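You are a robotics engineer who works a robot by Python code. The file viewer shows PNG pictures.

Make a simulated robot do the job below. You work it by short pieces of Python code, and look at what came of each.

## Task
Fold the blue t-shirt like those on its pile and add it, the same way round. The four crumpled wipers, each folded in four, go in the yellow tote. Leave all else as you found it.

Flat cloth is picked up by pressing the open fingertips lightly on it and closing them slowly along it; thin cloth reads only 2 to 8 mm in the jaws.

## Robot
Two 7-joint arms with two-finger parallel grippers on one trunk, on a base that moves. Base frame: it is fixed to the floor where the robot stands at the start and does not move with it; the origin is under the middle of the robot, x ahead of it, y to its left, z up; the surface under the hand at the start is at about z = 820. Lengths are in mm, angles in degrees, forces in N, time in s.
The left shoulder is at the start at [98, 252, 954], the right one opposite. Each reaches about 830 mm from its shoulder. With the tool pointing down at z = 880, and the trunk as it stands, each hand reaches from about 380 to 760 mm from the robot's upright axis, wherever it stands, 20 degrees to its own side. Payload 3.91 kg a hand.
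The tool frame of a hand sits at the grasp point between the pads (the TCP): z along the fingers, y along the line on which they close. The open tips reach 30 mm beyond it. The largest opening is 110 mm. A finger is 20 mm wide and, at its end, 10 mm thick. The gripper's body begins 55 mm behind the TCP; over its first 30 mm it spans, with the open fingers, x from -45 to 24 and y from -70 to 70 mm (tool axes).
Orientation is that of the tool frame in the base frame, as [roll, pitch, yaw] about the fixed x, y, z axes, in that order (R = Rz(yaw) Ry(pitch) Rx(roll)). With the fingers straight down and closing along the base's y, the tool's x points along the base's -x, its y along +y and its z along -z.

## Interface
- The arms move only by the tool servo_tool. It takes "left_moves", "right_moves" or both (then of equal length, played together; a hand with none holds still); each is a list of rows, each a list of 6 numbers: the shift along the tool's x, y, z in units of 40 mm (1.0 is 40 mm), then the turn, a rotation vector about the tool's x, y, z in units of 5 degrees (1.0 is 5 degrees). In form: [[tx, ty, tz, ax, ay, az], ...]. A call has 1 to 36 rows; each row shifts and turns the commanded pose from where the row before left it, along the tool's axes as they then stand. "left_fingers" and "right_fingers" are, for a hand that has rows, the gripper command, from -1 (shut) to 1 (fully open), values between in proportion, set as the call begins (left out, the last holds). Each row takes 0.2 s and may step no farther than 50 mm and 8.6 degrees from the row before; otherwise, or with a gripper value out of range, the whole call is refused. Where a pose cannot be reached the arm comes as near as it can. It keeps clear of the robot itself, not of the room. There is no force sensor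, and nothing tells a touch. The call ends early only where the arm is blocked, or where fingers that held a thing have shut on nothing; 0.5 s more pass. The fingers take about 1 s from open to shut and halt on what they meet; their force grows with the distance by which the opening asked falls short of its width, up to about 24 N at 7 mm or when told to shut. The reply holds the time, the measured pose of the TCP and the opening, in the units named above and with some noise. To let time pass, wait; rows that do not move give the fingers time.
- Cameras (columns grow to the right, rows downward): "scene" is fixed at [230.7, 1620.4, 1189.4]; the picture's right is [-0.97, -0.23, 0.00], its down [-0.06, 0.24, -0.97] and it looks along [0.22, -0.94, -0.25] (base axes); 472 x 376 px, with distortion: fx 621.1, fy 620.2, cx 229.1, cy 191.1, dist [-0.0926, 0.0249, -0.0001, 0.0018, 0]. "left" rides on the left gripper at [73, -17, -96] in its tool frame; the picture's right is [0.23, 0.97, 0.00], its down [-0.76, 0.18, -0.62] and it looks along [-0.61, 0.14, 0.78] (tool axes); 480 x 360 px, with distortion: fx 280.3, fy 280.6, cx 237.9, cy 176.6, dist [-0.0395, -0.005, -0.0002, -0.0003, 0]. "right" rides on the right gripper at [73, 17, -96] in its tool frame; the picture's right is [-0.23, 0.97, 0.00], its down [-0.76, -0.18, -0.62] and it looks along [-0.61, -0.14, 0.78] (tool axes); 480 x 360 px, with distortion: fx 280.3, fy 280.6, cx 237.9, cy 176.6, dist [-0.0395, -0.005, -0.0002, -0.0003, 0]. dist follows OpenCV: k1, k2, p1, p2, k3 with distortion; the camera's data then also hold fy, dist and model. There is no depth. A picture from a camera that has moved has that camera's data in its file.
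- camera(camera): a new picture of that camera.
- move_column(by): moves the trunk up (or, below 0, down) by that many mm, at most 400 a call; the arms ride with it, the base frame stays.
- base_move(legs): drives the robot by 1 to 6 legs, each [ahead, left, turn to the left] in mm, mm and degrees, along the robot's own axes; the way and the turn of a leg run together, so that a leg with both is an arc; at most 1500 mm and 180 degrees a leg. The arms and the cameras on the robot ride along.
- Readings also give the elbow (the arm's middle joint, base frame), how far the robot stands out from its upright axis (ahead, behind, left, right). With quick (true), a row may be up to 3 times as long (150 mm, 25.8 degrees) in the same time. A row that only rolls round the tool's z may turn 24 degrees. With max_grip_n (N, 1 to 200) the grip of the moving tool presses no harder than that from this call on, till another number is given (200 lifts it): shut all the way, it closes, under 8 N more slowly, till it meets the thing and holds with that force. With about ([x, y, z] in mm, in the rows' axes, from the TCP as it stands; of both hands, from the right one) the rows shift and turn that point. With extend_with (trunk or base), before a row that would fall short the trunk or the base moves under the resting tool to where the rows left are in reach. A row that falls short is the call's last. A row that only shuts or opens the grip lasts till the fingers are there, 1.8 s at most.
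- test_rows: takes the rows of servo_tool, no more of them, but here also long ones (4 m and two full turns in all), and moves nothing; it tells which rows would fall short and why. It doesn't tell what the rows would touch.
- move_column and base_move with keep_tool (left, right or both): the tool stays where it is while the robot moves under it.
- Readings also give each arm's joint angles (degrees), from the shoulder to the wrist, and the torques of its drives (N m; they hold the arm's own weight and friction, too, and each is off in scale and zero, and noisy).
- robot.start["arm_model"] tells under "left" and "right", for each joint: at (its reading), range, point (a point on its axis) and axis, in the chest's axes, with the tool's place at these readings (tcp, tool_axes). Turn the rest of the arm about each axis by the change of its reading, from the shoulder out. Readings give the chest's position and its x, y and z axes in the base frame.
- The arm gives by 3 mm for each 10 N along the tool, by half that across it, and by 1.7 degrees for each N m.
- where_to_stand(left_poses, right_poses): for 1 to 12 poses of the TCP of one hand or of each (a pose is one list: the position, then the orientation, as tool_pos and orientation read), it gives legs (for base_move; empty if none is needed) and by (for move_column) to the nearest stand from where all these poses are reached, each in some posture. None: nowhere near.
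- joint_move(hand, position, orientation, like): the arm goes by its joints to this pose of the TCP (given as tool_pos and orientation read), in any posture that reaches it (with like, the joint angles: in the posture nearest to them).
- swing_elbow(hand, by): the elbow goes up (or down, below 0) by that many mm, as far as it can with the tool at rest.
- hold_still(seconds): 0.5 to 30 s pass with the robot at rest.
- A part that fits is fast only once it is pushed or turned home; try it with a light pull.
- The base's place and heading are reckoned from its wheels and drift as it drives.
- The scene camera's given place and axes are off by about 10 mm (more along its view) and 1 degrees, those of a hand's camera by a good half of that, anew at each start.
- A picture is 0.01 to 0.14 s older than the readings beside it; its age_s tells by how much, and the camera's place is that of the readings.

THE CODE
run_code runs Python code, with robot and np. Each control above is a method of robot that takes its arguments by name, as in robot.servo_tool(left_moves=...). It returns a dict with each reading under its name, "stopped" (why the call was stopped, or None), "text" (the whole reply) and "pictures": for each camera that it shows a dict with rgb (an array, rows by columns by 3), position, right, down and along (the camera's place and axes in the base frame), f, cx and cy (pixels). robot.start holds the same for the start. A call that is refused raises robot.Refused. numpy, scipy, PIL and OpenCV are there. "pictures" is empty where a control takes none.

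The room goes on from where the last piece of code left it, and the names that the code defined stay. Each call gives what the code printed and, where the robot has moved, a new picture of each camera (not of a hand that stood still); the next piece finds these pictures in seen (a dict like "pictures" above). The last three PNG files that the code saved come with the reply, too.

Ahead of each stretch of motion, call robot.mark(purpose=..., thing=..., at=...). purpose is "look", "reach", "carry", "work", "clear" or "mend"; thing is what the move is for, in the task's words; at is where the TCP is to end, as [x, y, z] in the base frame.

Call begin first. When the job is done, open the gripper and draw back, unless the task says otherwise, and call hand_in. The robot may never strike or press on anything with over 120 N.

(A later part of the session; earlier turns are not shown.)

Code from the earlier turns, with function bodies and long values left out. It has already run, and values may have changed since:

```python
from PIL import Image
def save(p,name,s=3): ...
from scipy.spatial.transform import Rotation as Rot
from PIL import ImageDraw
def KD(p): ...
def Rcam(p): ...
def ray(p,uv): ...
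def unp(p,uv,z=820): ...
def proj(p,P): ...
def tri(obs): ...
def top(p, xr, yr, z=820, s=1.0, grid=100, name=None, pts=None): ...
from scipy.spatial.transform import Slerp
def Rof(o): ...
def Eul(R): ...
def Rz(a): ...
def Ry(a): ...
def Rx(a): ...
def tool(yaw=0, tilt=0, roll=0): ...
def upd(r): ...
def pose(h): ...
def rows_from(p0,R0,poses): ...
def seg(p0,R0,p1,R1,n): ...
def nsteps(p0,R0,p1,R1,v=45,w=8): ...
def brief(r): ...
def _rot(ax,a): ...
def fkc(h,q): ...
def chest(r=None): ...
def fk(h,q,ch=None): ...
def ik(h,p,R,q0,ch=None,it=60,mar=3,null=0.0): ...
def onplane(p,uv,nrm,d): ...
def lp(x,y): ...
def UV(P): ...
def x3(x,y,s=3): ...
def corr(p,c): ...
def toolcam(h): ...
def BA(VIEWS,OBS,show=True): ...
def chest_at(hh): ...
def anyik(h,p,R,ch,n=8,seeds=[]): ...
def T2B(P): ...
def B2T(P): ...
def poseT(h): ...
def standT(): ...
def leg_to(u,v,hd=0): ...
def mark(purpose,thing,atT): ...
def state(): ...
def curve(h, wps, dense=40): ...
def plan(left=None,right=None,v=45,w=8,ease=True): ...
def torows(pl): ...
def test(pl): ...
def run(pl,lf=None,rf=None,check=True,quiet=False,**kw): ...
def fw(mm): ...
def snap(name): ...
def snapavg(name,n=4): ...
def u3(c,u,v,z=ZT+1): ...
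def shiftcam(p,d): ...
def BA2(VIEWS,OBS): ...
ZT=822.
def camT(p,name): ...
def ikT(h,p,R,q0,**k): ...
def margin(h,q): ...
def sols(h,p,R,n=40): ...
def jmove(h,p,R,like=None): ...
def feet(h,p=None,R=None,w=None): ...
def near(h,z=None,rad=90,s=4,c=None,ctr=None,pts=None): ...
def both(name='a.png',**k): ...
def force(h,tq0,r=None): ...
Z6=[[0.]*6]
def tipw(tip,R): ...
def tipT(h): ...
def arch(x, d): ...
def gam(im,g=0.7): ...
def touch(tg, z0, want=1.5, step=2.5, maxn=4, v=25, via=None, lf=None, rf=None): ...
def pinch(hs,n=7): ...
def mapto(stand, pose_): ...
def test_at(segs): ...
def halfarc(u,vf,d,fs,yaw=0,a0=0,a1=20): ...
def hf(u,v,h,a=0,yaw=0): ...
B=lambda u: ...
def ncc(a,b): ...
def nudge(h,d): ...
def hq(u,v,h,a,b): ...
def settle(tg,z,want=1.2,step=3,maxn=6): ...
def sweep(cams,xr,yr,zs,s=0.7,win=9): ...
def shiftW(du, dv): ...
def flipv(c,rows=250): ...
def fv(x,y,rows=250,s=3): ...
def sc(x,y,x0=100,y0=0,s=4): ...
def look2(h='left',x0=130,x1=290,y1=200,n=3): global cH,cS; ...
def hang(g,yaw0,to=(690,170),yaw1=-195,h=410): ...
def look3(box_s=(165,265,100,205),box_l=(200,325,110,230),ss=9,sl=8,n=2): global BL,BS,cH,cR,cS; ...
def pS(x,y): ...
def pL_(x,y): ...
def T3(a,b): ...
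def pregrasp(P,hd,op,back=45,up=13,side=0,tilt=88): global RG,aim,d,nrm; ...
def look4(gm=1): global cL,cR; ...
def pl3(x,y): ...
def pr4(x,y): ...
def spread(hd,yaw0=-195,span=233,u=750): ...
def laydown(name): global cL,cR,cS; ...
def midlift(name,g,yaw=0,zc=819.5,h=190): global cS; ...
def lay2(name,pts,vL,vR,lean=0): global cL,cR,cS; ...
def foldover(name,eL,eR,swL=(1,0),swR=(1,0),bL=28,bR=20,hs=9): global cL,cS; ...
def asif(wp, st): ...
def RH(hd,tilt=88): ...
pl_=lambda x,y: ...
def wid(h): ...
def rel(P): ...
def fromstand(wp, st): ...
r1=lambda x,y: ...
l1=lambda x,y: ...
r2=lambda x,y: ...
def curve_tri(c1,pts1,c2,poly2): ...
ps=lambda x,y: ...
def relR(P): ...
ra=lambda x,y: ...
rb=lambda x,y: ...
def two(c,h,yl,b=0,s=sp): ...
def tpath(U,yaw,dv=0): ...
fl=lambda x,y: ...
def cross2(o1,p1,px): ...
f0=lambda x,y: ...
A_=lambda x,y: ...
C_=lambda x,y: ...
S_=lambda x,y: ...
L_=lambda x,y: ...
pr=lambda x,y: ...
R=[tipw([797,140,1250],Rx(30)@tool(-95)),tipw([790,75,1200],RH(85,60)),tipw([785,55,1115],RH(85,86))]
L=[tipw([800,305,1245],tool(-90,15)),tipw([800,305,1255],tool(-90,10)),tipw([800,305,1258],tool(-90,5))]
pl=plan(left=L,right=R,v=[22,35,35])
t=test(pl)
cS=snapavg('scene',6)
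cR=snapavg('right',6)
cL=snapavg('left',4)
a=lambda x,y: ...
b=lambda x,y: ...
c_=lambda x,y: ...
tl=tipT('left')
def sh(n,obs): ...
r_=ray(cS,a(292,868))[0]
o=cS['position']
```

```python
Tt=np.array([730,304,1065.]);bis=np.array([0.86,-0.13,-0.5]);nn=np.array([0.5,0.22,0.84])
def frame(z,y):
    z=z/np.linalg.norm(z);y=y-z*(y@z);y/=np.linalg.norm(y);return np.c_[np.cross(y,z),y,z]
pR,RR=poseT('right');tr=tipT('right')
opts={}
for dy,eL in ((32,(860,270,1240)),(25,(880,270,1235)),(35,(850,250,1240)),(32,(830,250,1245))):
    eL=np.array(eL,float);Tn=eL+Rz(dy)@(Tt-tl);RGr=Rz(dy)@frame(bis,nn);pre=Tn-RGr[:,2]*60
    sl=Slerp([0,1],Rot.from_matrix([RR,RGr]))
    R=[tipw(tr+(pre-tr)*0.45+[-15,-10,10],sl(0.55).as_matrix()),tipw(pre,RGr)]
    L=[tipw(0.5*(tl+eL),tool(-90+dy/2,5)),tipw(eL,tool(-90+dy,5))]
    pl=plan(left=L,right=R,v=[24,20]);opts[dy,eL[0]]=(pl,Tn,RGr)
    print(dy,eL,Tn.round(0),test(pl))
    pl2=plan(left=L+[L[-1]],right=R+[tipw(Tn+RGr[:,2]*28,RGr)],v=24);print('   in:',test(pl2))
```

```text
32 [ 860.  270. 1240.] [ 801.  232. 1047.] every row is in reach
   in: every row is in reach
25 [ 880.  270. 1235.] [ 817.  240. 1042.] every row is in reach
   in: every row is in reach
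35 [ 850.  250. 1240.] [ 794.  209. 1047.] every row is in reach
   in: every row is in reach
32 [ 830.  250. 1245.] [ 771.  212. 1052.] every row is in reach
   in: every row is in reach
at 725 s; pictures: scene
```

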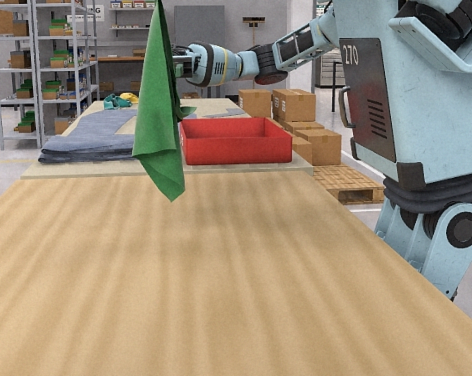

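```python
pl,Tn,RGr=opts[32,860.]
mark('reach','green wiper',pl['right'][-1][0])
run(pl,rf=fw(32));upd(robot.hold_still(seconds=3));state()
cS=snapavg('scene',4);cR=snapavg('right',4);cL=snapavg('left',3)
save(gam(cS['rgb'][70:170,110:210],1.2),'s.png',9);save(gam(cR['rgb'][0:240,100:360],1.2),'r.png',4);save(gam(cL['rgb'][0:130,120:300],1.2),'l.png',5)
```

```text
left err [ 0.3 -0.1  0.2] 0.3; right err [-0.6  0.4  0.1] 0.3; rows 15
t 731.4 stopped None stand [302.7 207.5  -0.5] chest z 1250.5
  left [ 858.9  271.8 1270. ] zdir [ 0.04 -0.07 -1.  ] ydir [ 0.85  0.53 -0.  ] w 2.1 q [135, 7, -117, 54, -49, 89, 163] elb [ 606.  470. 1422.]
  right [ 729.3  201.8 1091.7] zdir [ 0.8   0.35 -0.49] ydir [0.32 0.46 0.83] w 32.4 q [85, 27, -87, 131, -163, 83, -28] elb [ 613. -170. 1162.]
at 732 s; pictures: scene, right, left, s.png, r.png, l.png
```

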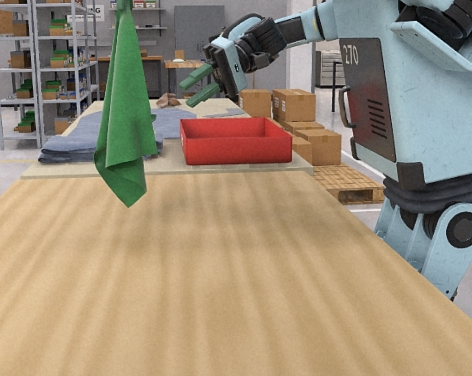

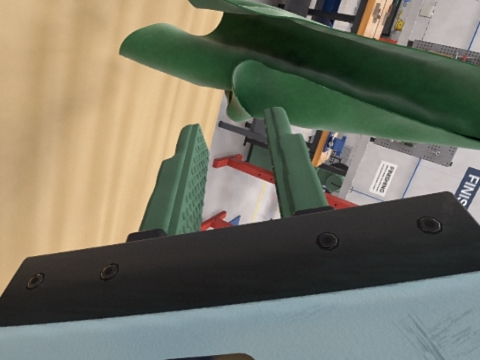

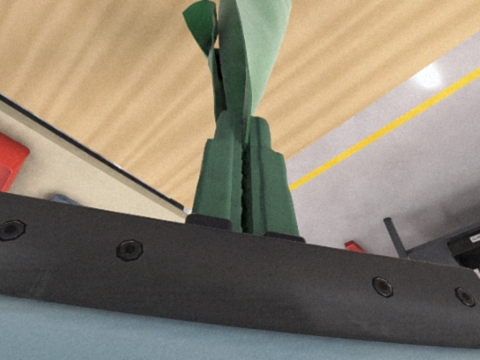

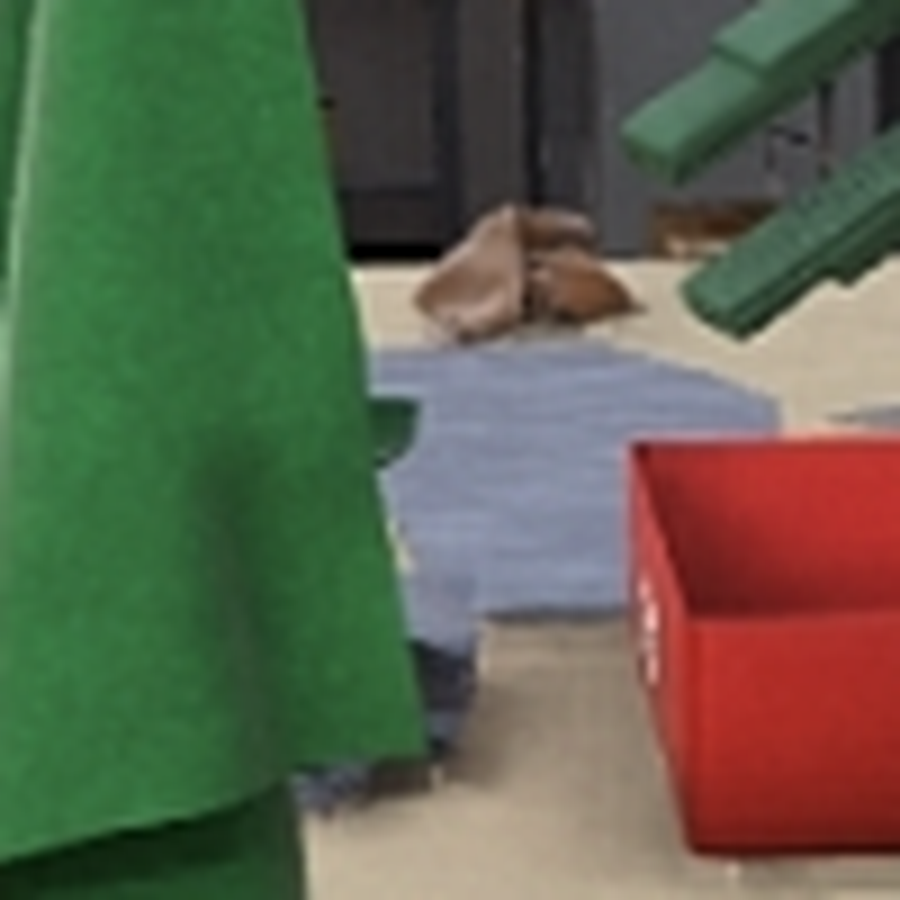

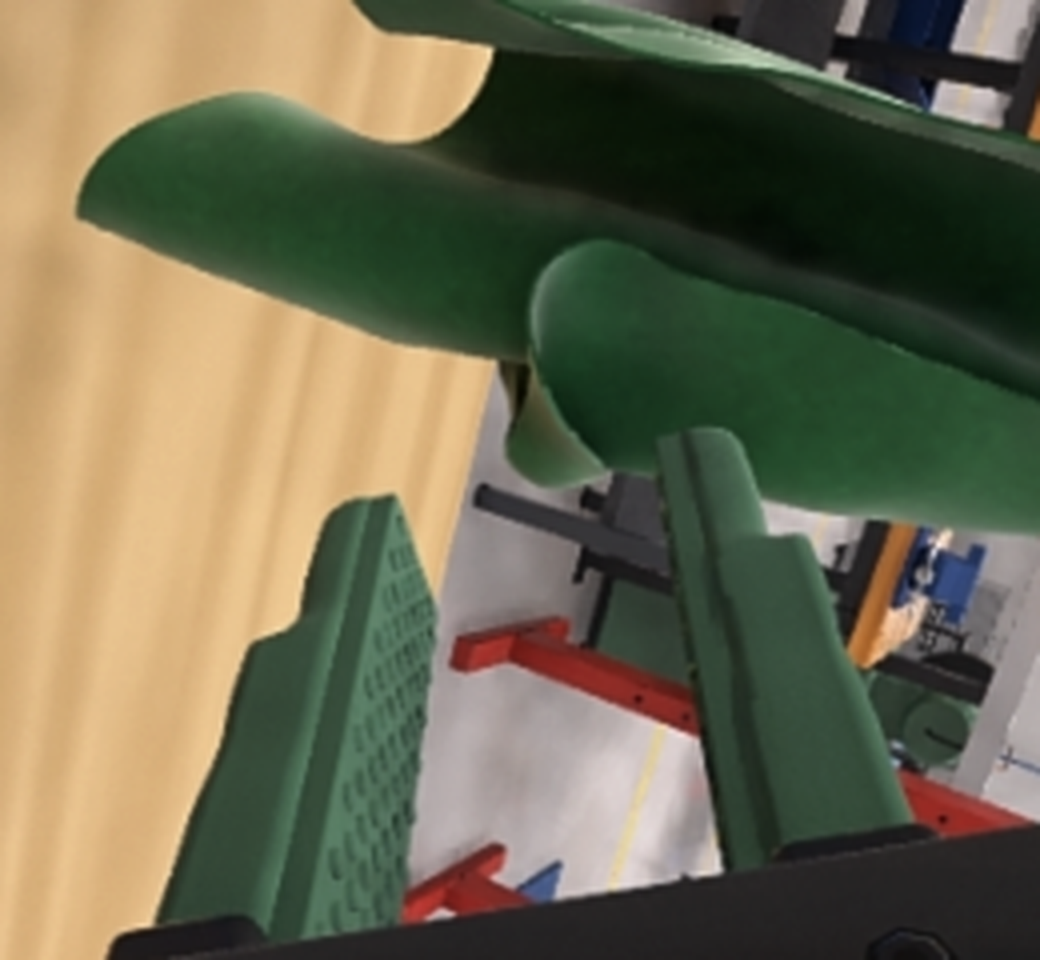

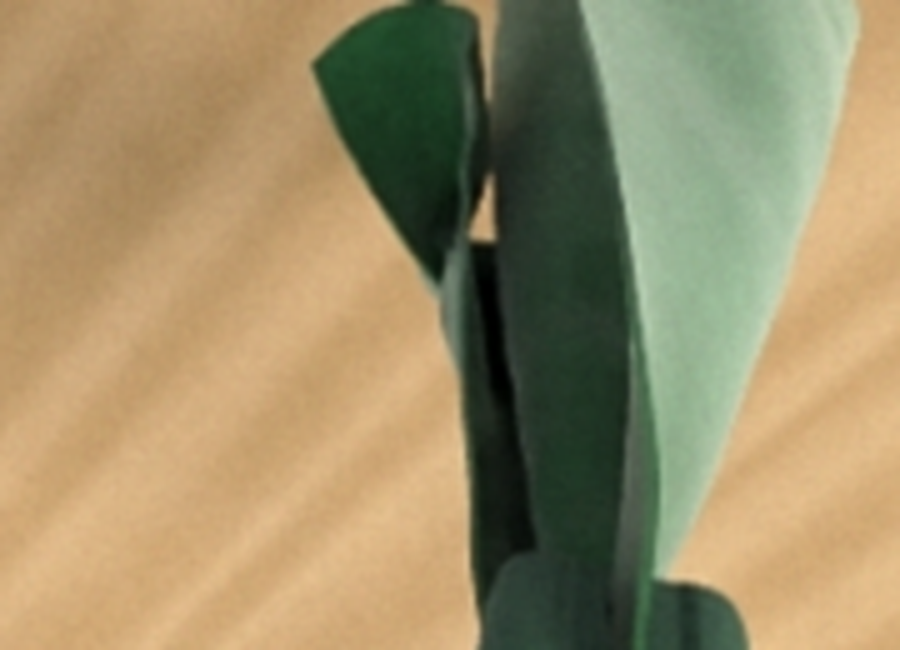

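```python
a=lambda x,y:sc(x,y,110,70,9);b=lambda x,y:sc(x,y,100,0,4);c_=lambda x,y:sc(x,y,120,0,5)
pT,RT=poseT('right');tp=tipT('right');tl=tipT('left')
def rl(P):
    q=RT.T@(P-tp);return 'x(cam side) %.0f y(up) %.0f z(ahead) %.0f'%tuple(q)
for n,obs in (('SRL',[(cS,a(420,402)),(cR,b(608,470)),(cL,c_(313,63))]),('SR',[(cS,a(420,402)),(cR,b(608,470))]),('RL',[(cR,b(608,470)),(cL,c_(313,63))]),('edge bend',[(cR,b(575,248)),(cL,c_(430,3))]),('edge mid',[(cR,b(533,330)),(cL,c_(365,22))])):
    P,e=tri(obs);print(n,P.round(0),e,rl(P))
print('tips in scene',((proj(cS,feet('right'))-[110,70])*9).round(0))
print('tips in right',((proj(cR,feet('right'))-[100,0])*4).round(0))
```

```text
SRL [ 806.  226. 1052.] [array([-2.3, -4.3]), array([-12.1, -15.4]), array([-5.2,  5.7])] x(cam side) -10 y(up) 2 z(ahead) 59
SR [ 806.  219. 1053.] [array([-2.1, -5.1]), array([-13.9,  -5.6])] x(cam side) -15 y(up) -1 z(ahead) 56
RL [ 807.  227. 1061.] [array([ -0.2, -13.3]), array([-5.7,  8. ])] x(cam side) -12 y(up) 10 z(ahead) 56
edge bend [ 816.  255. 1041.] [array([-0. , -1.4]), array([-0.5,  0.9])] x(cam side) 11 y(up) 10 z(ahead) 83
edge mid [ 810.  241. 1040.] [array([-0.2, -4.2]), array([-1.5,  2.7])] x(cam side) 3 y(up) -0 z(ahead) 73
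tips in scene [[632. 277.]
 [647. 312.]
 [682. 306.]
 [697. 342.]
 [585. 161.]
 [570. 124.]
 [636. 189.]
 [621. 152.]]
tips in right [[432. 612.]
 [364. 626.]
 [388. 485.]
 [314. 501.]
 [664. 568.]
 [738. 553.]
 [637. 432.]
 [718. 416.]]
at 732 s; pictures: none, as the robot has not moved
```

```python
im=Image.fromarray(gam(cR['rgb'][40:140,200:300],0.9)).resize((1000,1000),Image.LANCZOS);dr=ImageDraw.Draw(im)
for z in range(1030,1075,5):
    P=unp(cL,c_(313,63),z);q=(proj(cR,P)[0]-[200,40]+0.5)*10;dr.ellipse([q[0]-4,q[1]-4,q[0]+4,q[1]+4],fill=(255,0,255));dr.text((q[0],q[1]+6),str(z),fill=(255,255,0));print(z,P.round(0),rl(P))
im.save('r.png')
# scene: correct by the finger offset
off=np.array([[622,135],[680,183],[683,292],[738,338]])-np.array([[570,124],[636,189],[632,277],[697,342]]);print(off,off.mean(0))
o=off.mean(0)
for px in ((608,470),(570,430),(550,390)):
    P,e=tri([(cS,a(420-o[0],402-o[1])),(cR,b(*px)),(cL,c_(313,63))]);print(px,P.round(0),e,rl(P))
```

```text
1030 [ 806.  227. 1030.] x(cam side) -3 y(up) -15 z(ahead) 71
1035 [ 806.  229. 1035.] x(cam side) -3 y(up) -11 z(ahead) 69
1040 [ 806.  230. 1040.] x(cam side) -3 y(up) -6 z(ahead) 67
1045 [ 806.  232. 1045.] x(cam side) -3 y(up) -1 z(ahead) 65
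1050 [ 806.  233. 1050.] x(cam side) -3 y(up) 4 z(ahead) 63
1055 [ 806.  235. 1055.] x(cam side) -3 y(up) 9 z(ahead) 61
1060 [ 806.  236. 1060.] x(cam side) -3 y(up) 14 z(ahead) 59
1065 [ 806.  238. 1065.] x(cam side) -3 y(up) 19 z(ahead) 57
1070 [ 806.  239. 1070.] x(cam side) -3 y(up) 23 z(ahead) 55
[[52 11]
 [44 -6]
 [51 15]
 [41 -4]] [47.  4.]
(608, 470) [ 811.  226. 1051.] [array([ 0.5, -3.7]), array([ -9.9, -14.6]), array([-1.5,  9.5])] x(cam side) -12 y(up) 3 z(ahead) 63
(570, 430) [ 810.  228. 1048.] [array([ 0.9, -1.6]), array([-4.6, -8.5]), array([-0.2,  6.6])] x(cam side) -9 y(up) 1 z(ahead) 65
(550, 390) [ 809.  230. 1046.] [array([ 1.2, -0.5]), array([-1.4, -2.9]), array([1.3, 3.6])] x(cam side) -6 y(up) 0 z(ahead) 66
at 732 s; pictures: r.png
```

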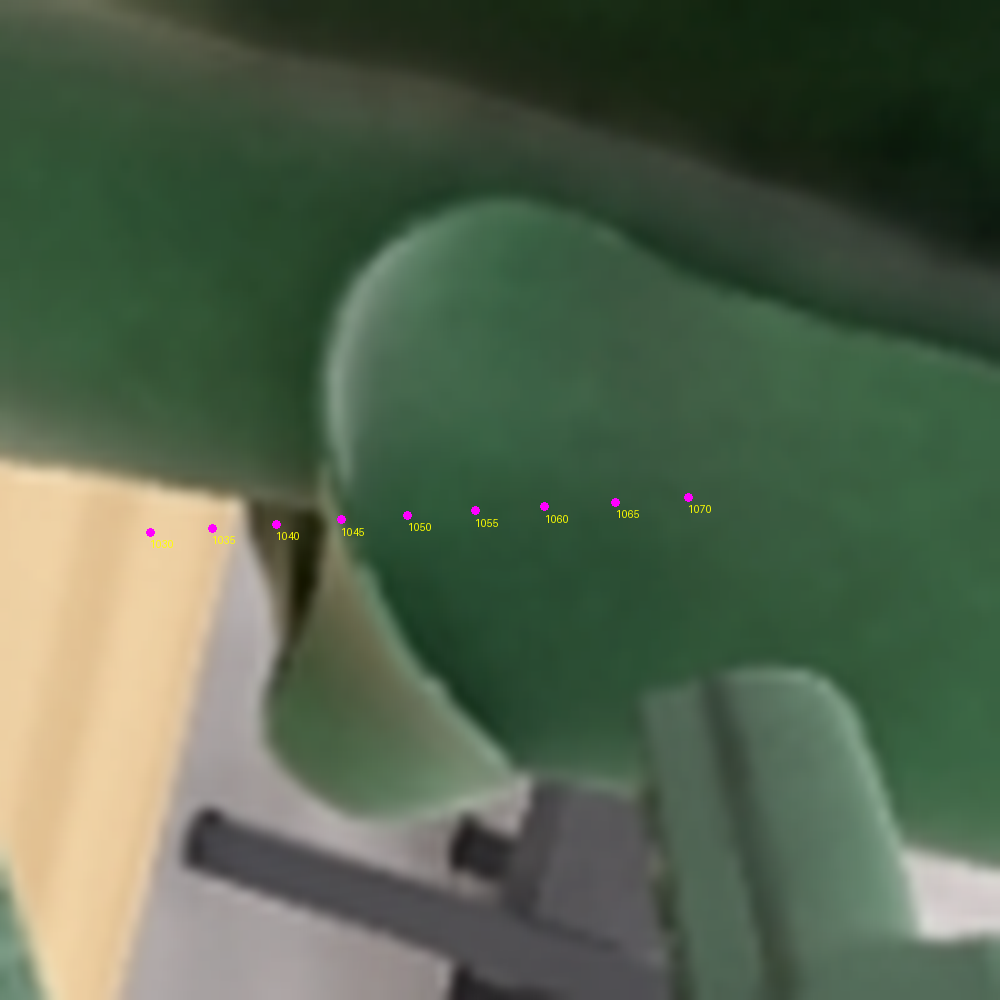

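```python
aim=tp+RT@np.array([-5,0,89.])
pl=plan(right=[tipw(tp+RT@np.array([-4,0,48.]),RGr),tipw(aim,RGr)],v=[20,13])
mark('reach','green wiper',pl['right'][-1][0])
run(pl,rf=fw(26));state()
cS=snapavg('scene',2);cR=snapavg('right',3);cL=snapavg('left',2)
save(gam(cS['rgb'][70:170,110:210],1.2),'s.png',7);save(gam(cR['rgb'][0:240,100:360],1.0),'r.png',4);save(gam(cL['rgb'][0:130,120:300],1.2),'l.png',5)
```

```text
right err [-0.4 -0.3  0.8] 0.3; rows 7
t 733.8 stopped None stand [302.7 207.5  -0.5] chest z 1250.1
  left [ 858.8  271.6 1270.6] zdir [ 0.04 -0.07 -1.  ] ydir [ 0.85  0.53 -0.  ] w 2.1 q [135, 7, -117, 55, -49, 89, 163] elb [ 606.  470. 1422.]
  right [ 802.4  228.5 1050. ] zdir [ 0.79  0.35 -0.5 ] ydir [0.32 0.46 0.83] w 26.4 q [88, 22, -95, 112, -164, 68, -25] elb [ 627. -144. 1175.]
at 734 s; pictures: scene, right, s.png, r.png, l.png
```

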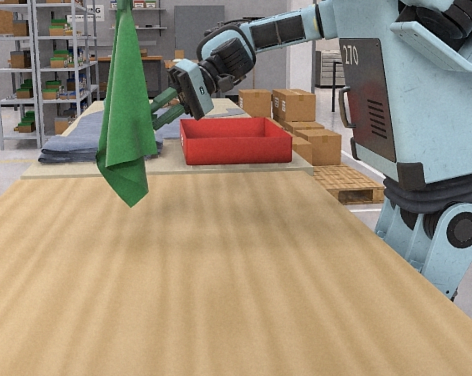

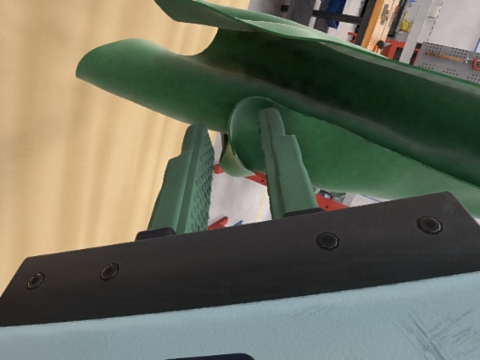

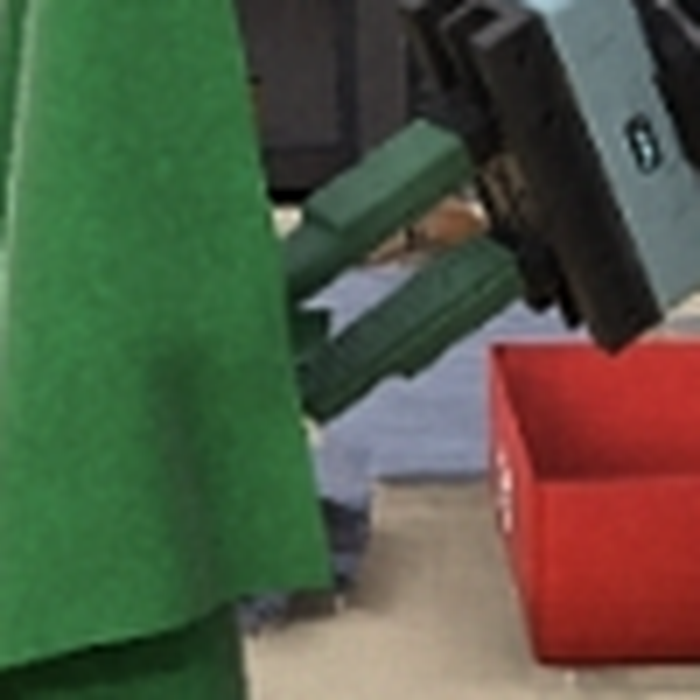

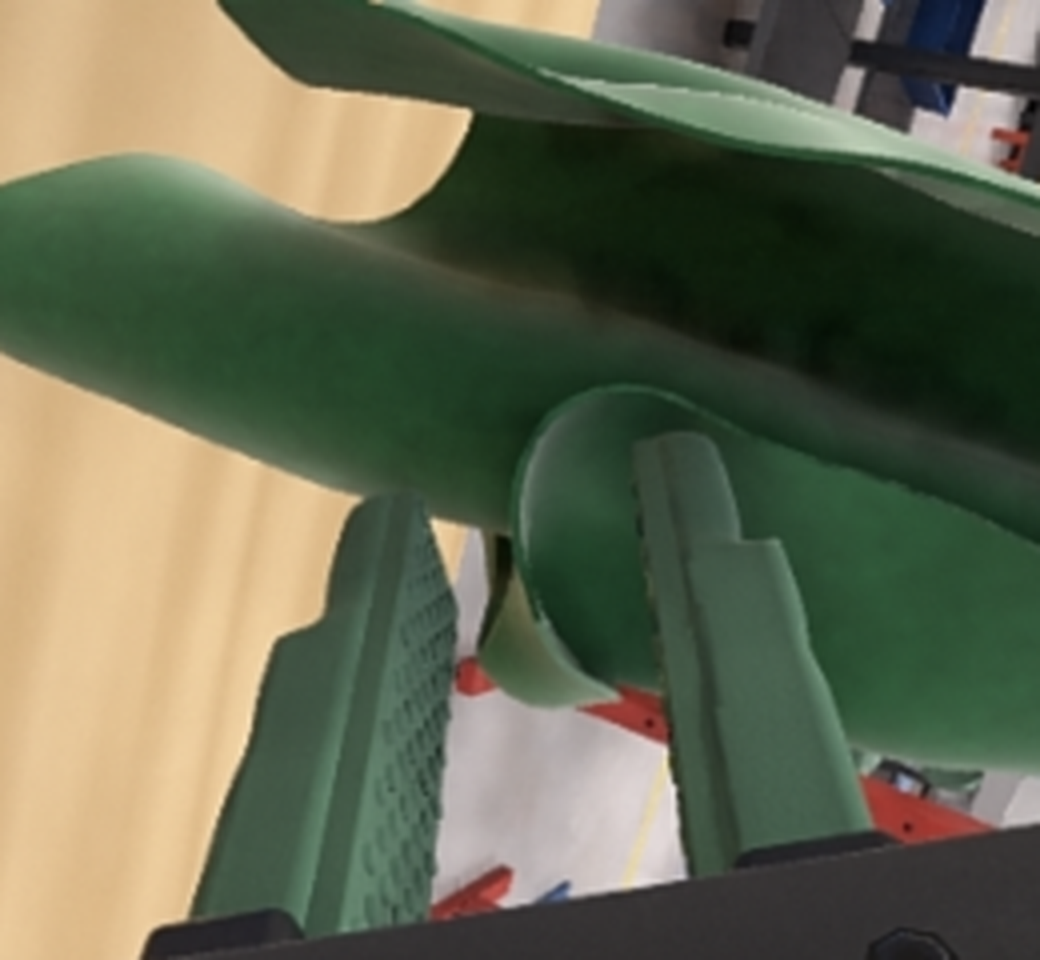

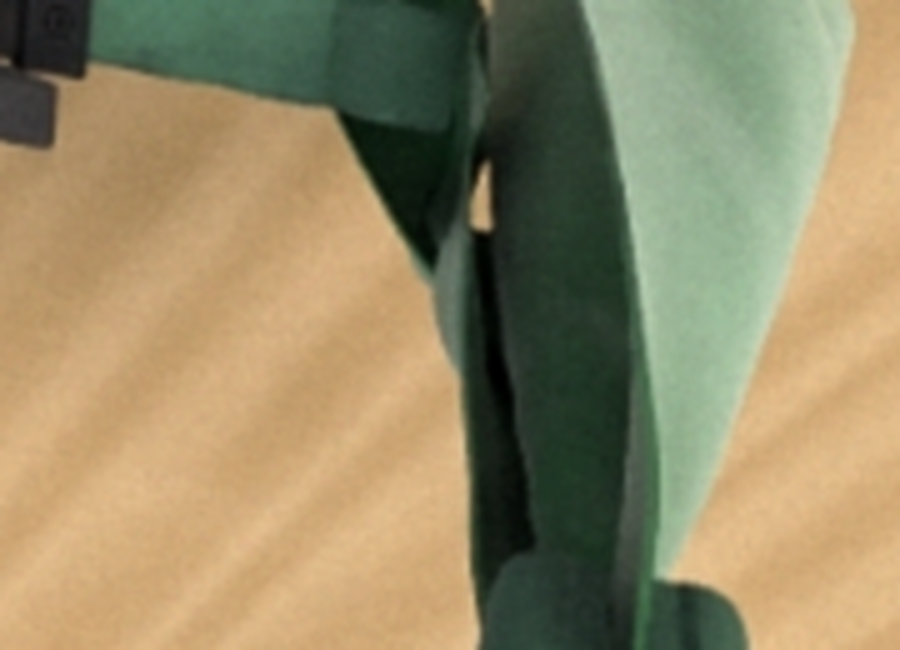

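```python
pinch(['right'],200)
if 1.2<wid('right')<4.5:
    tl=tipT('left');tr=tipT('right');RR=poseT('right')[1]
    RRe=Rx(28)@tool(-90);RLe=tool(-90,5)
    sl=Slerp([0,1],Rot.from_matrix([RR,RRe]));y=lambda t:sl(t).as_matrix()
    L=[tipw([862,310,1222],tool(-68,5)),tipw([866,365,1175],tool(-80,5)),tipw([870,410,1128],RLe)]
    R=[tipw([830,190,1052],y(0.3)),tipw([850,165,1085],y(0.68)),tipw([870,158,1125],RRe)]
    pl=plan(left=L,right=R,v=22,w=7)
    print([np.linalg.norm(a[0]+30*a[1][:,2]-b[0]-30*b[1][:,2]).round(0) for a,b in zip(pl['left'],pl['right'])])
    mark('work','green wiper',pl['right'][-1][0])
    if run(pl):
        upd(robot.hold_still(seconds=1.5));state()
        cS=snapavg('scene',3);cR=snapavg('right',2);cL=snapavg('left',2)
        save(cS['rgb'][20:260,40:220],'s.png',4.5);save(flipv(cR),'r.png',2);save(flipv(cL),'l.png',2)
```

```text
pinch {'right': 1.8} None 734.5
[np.float64(211.0), np.float64(210.0), np.float64(210.0), np.float64(211.0), np.float64(211.0), np.float64(213.0), np.float64(215.0), np.float64(220.0), np.float64(227.0), np.float64(236.0), np.float64(247.0), np.float64(252.0)]
left err [0.2 0.2 0.1] 0.4; right err [-0.7  0.3 -0.3] 0.2; rows 12
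t 739.3 stopped None stand [302.7 207.5  -0.5] chest z 1250.1
  left [ 870.1  412.8 1158.1] zdir [ 0.01 -0.09 -1.  ] ydir [1.   0.   0.01] w 1.8 q [127, 27, -120, 70, -58, 80, 126] elb [ 605.  588. 1370.]
  right [ 869.4  144.  1150.9] zdir [ 0.    0.47 -0.88] ydir [ 1. -0.  0.] w 1.8 q [98, 20, -71, 67, -80, 85, -43] elb [ 638. -135. 1242.]
at 739 s; pictures: scene, right, left, s.png, r.png, l.png
```

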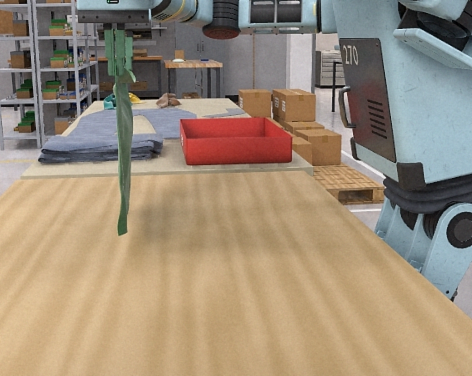

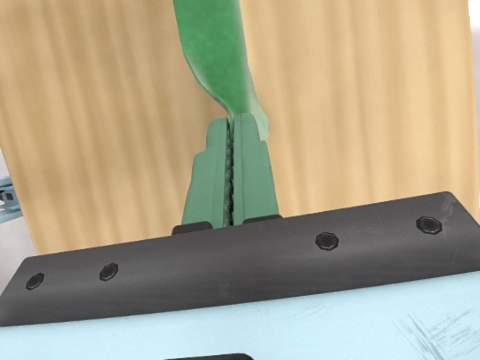

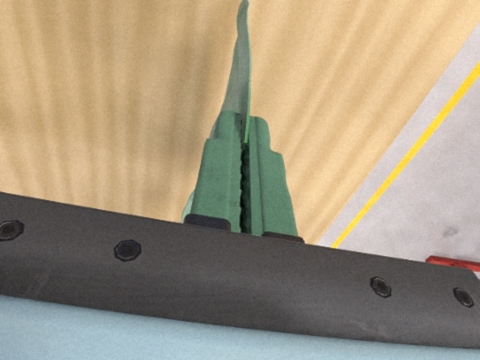

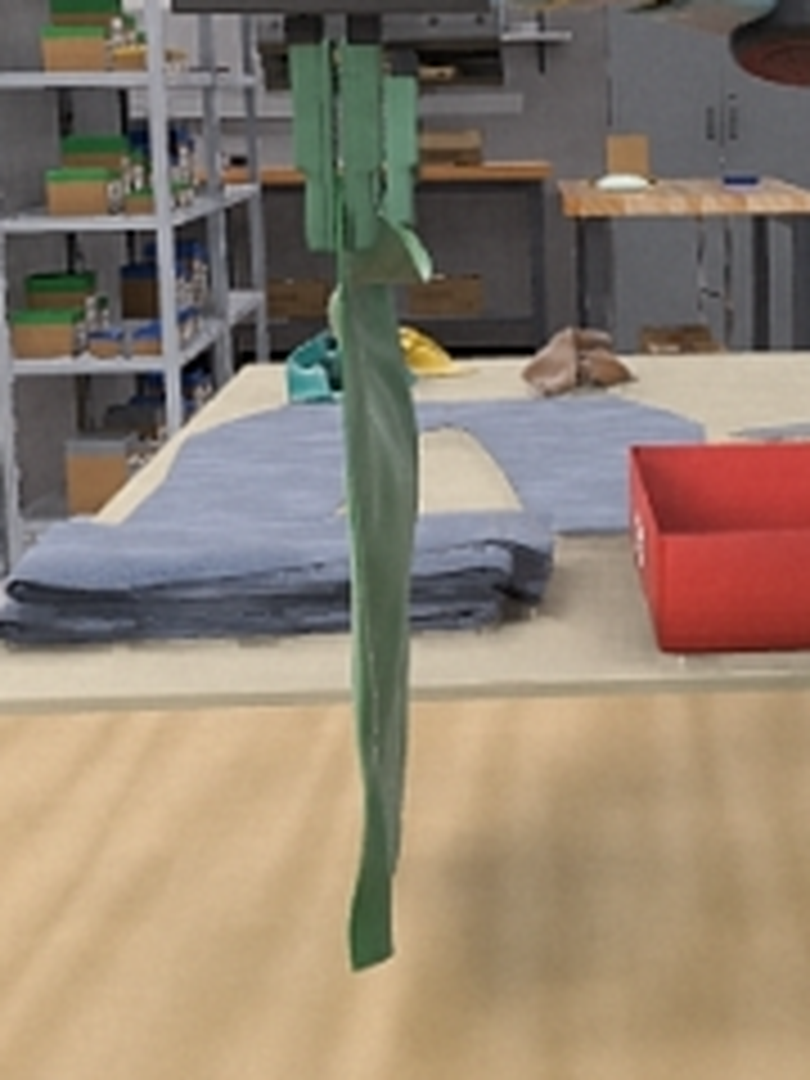

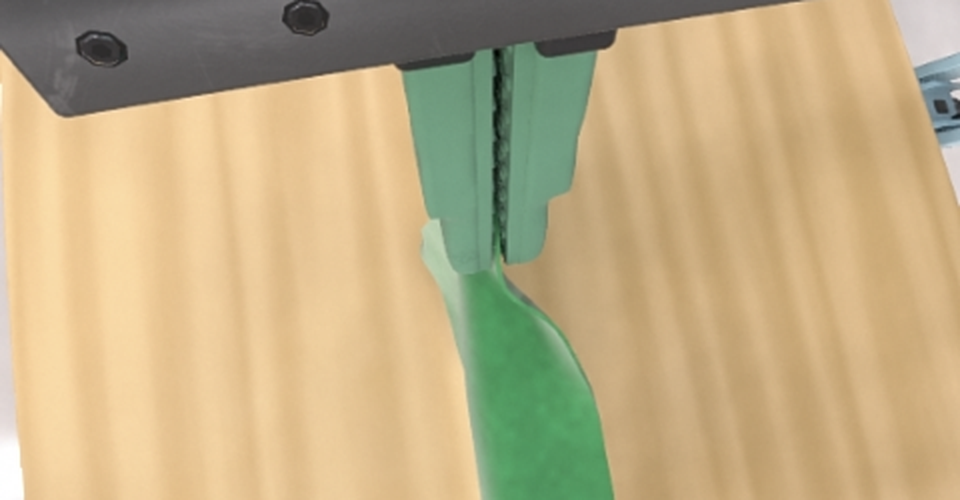

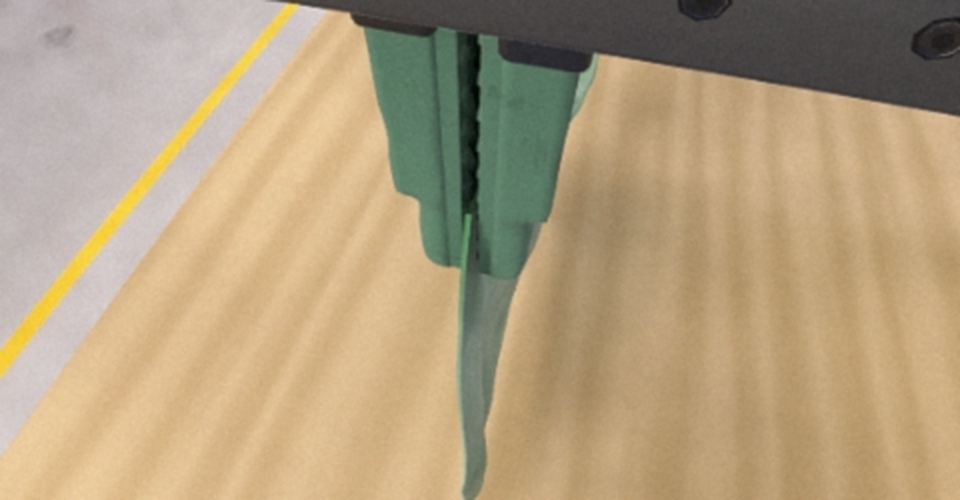

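```python
r_=ray(cS,(120,235))[0];o=cS['position'];print((o+r_*(425-o[1])/r_[1]).round(0))
pts=[(825,281,414,154),(770,240,416,152),(700,184,417,152),(630,128,417,152)]
L=[tipw([u,a_,ZT+h],tool(-90,3)) for u,h,a_,b_ in pts];R=[tipw([u,b_,ZT+h],Rx(22)@tool(-90)) for u,h,a_,b_ in pts]
pl=plan(left=L,right=R,v=25)
mark('work','green wiper',pl['right'][-1][0])
if run(pl):
    state();cS=snapavg('scene',2);cL=snapavg('left',2);cR=snapavg('right',2)
    Image.fromarray(gam(np.hstack([top(c,(570,890),(80,470),z=ZT+2,s=1.9,grid=50) for c in(cL,cR)]),1.1)).save('a.png');save(cS['rgb'][140:280,110:290],'s.png',5)
```

```text
[868. 425. 861.]
left err [-1.6 -1.1  1.5] 0.7; right err [-0.7  1.2  0.8] 0.2; rows 14
t 742.5 stopped None stand [302.7 207.5  -0.5] chest z 1250.5
  left [628.4 417.5 981.5] zdir [-0.01 -0.06 -1.  ] ydir [ 1.    0.   -0.01] w 2.1 q [116, 51, -123, 131, -96, 65, 169] elb [ 548.  703. 1289.]
  right [629.3 141.9 978.6] zdir [ 0.    0.38 -0.93] ydir [ 1. -0.  0.] w 1.8 q [81, 39, -86, 126, -106, 69, -5] elb [ 575. -234. 1155.]
at 743 s; pictures: scene, right, left, a.png, s.png
```

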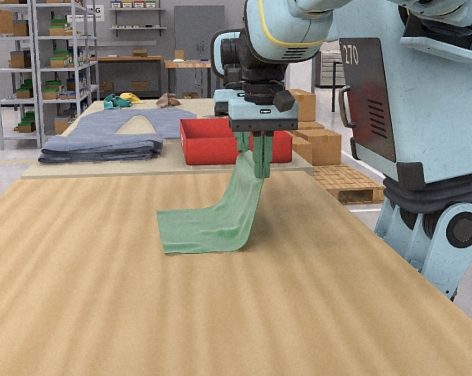

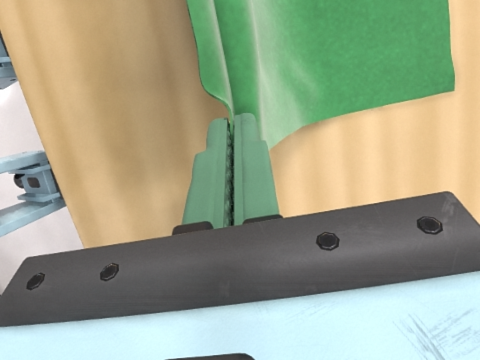

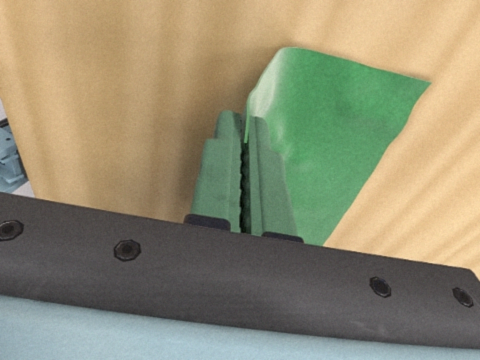

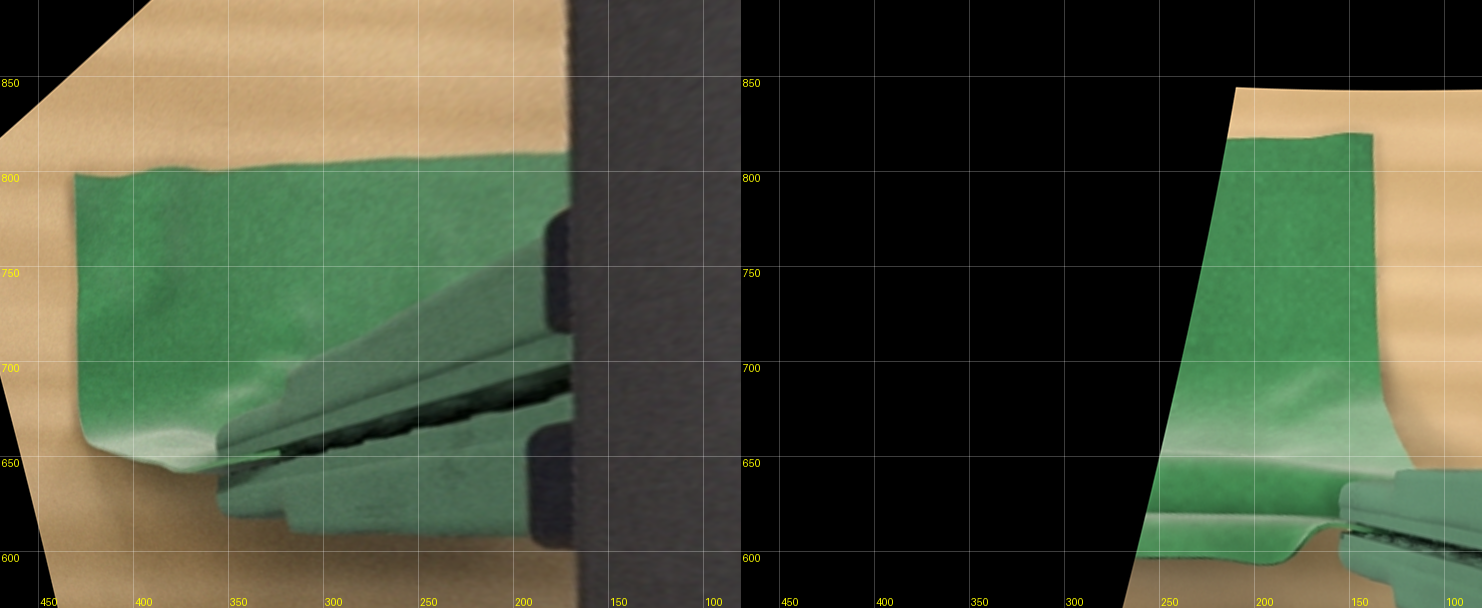

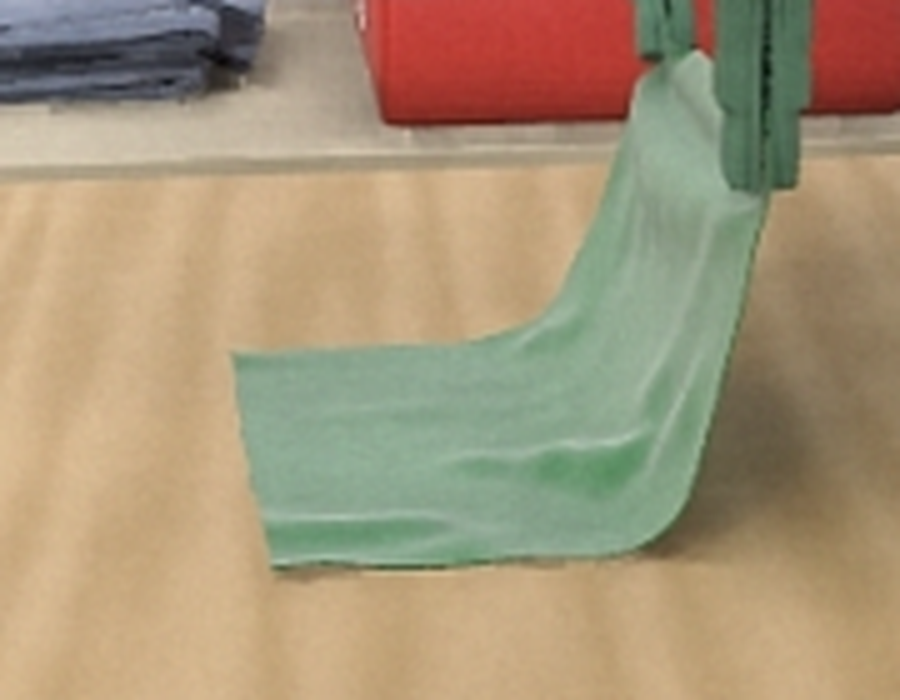

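```python
eL=np.array([757,418.]);eR=np.array([783,149.]);sL=tipT('left')[:2];sR=tipT('right')[:2]
def ff(t,h,k,du=0,hR=None,lr=None):
    a=sL+(eL-sL)*t+np.array([du,0]);b=sR+(eR-sR)*t+np.array([du,0])
    return tipw([a[0],a[1],ZT+h],Ry(26*k)@tool(-90,3*(1-t))),tipw([b[0],b[1],ZT+(hR or h)],Ry(22*k)@Rx(22-8*t if lr is None else lr)@tool(-90))
w=[ff(0.33,105,0.3),ff(0.75,68,0.7),ff(0.97,36,0.95),ff(1,19,1,hR=22)]
pl=plan(left=[x[0] for x in w],right=[x[1] for x in w],v=[22,22,20,14])
mark('work','green wiper',pl['right'][-1][0])
if run(pl):
    state();cS=snapavg('scene',2);cL=snapavg('left',2);cR=snapavg('right',2)
    Image.fromarray(gam(np.hstack([top(c,(610,890),(80,470),z=ZT+4,s=1.9,grid=50) for c in(cL,cR)]),1.1)).save('a.png');save(cS['rgb'][170:280,120:280],'s.png',6)
```

```text
left err [ 1.2 -0.2  0.1] 0.2; right err [-0.3  0.8  0. ] 0.2; rows 11
t 745.4 stopped None stand [302.7 207.5  -0.5] chest z 1250.6
  left [771.3 417.8 868.1] zdir [-0.44  0.   -0.9 ] ydir [ 0.9   0.   -0.44] w 2.1 q [93, 24, -117, 64, -67, 80, 125] elb [ 632.  569. 1191.]
  right [793.6 142.5 871. ] zdir [-0.36  0.24 -0.9 ] ydir [ 0.93  0.   -0.37] w 1.8 q [78, 11, -86, 53, -82, 84, -50] elb [ 624.  -82. 1123.]
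at 745 s; pictures: scene, right, left, a.png, s.png
```

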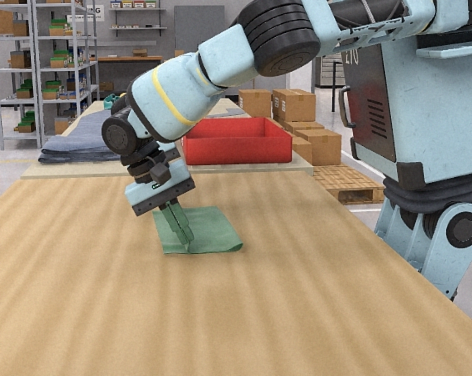

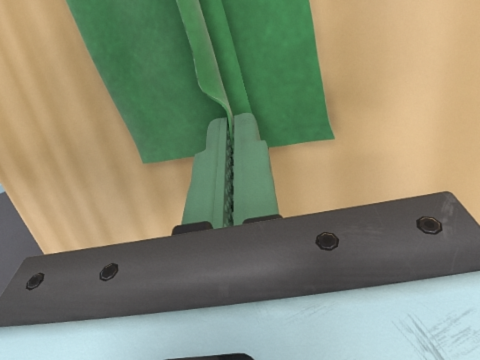

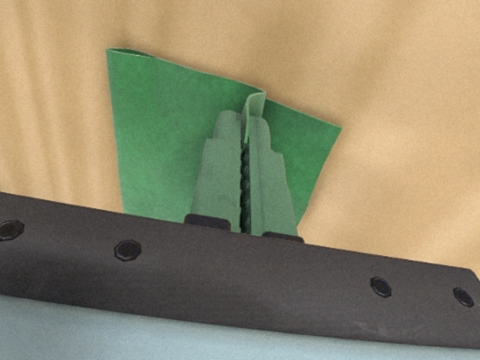

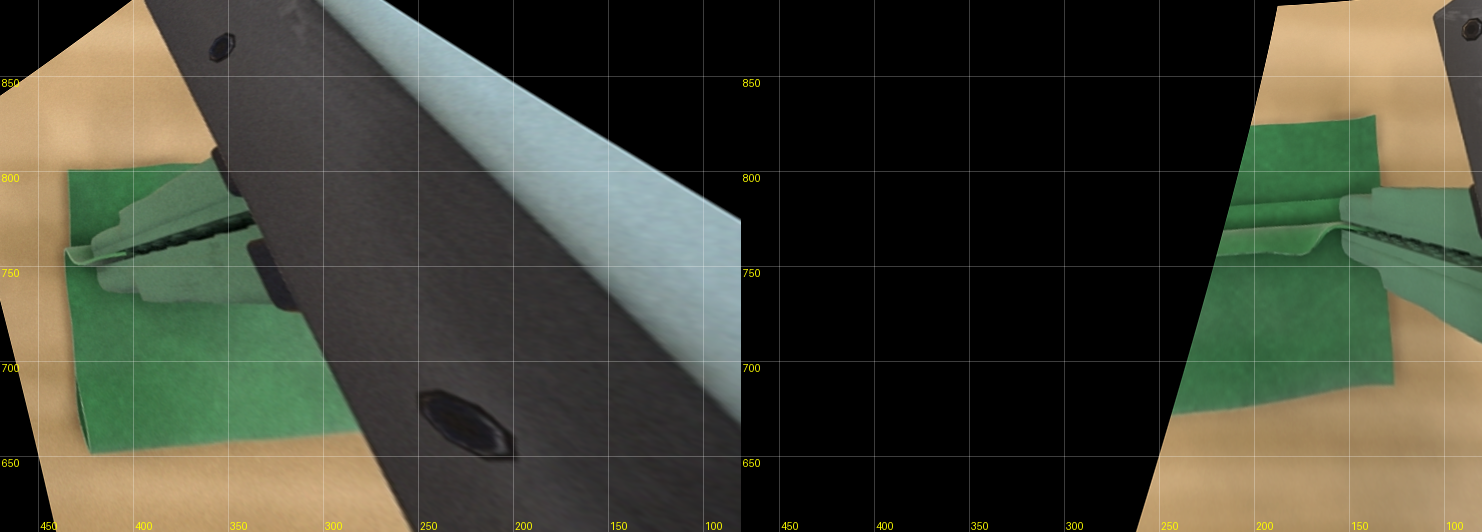

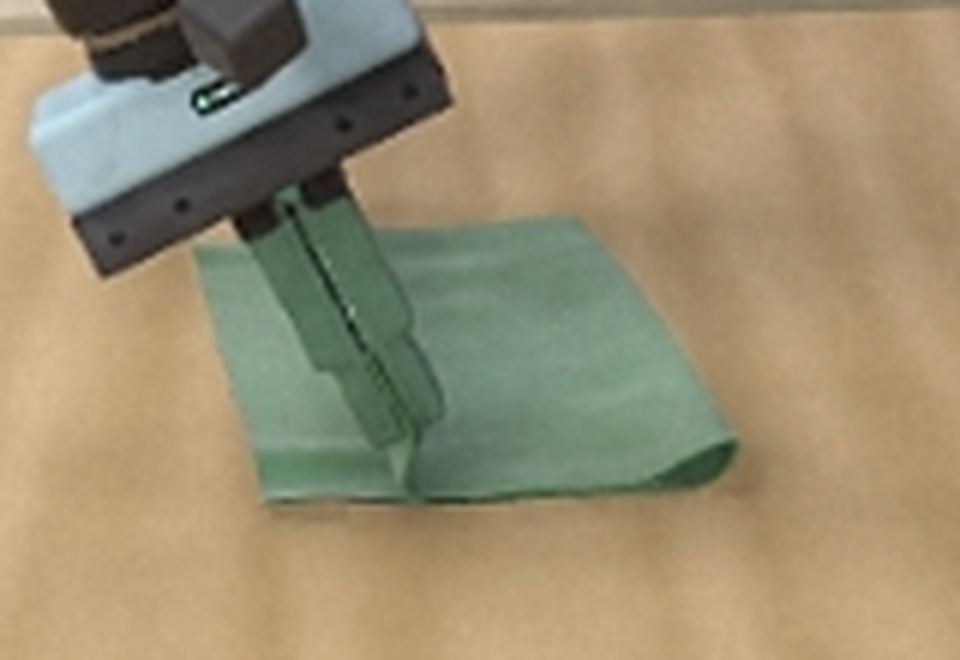

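```python
mark('clear','green wiper',[800,285,1067])
w=[ff(1,11,0.3,18,13,lr=8),ff(1,8,0,45,10,lr=4),ff(1,8,0,74,10,lr=3),ff(1,60,0,78,lr=3)]
L=[x[0] for x in w]+[hf(825,365,160,0,-130),hf(805,288,215,0,-180)]
R=[x[1] for x in w]+[hf(800,70,160,0,-80),hf(740,-20,230,0,-60)]
pl=plan(left=L,right=R,v=[16,16,18,30,45,40],w=8.3)
t=test(pl);print(t)
if t.strip()=='every row is in reach':
    upd(robot.servo_tool(left_moves=Z6,right_moves=Z6,left_fingers=fw(18),right_fingers=fw(18)))
    run(pl);state()
    cS=snapavg('scene',2);cL=snapavg('left',3)
    Image.fromarray(gam(top(cL,(620,880),(90,470),z=ZT+4,s=2.8,grid=50),1.1)).save('a.png');save(cS['rgb'][170:280,120:280],'s.png',6)
```

```text
every row is in reach
left err [0.6 1.1 0.7] 0.4; right err [1.1 1.  0.1] 0.2; rows 19
t 750.6 stopped None stand [302.7 207.5  -0.5] chest z 1251.5
  left [ 805.6  289.1 1067.7] zdir [-0.01  0.   -1.  ] ydir [-0. -1. -0.] w 18.0 q [113, 20, -106, 84, -77, 80, 62] elb [ 639.  543. 1308.]
  right [ 741.1  -19.  1082.1] zdir [ 0.  0. -1.] ydir [0.87 0.5  0.  ] w 18.0 q [102, 47, -88, 108, -88, 93, -60] elb [ 561. -270. 1255.]
at 751 s; pictures: scene, right, left, a.png, s.png
```

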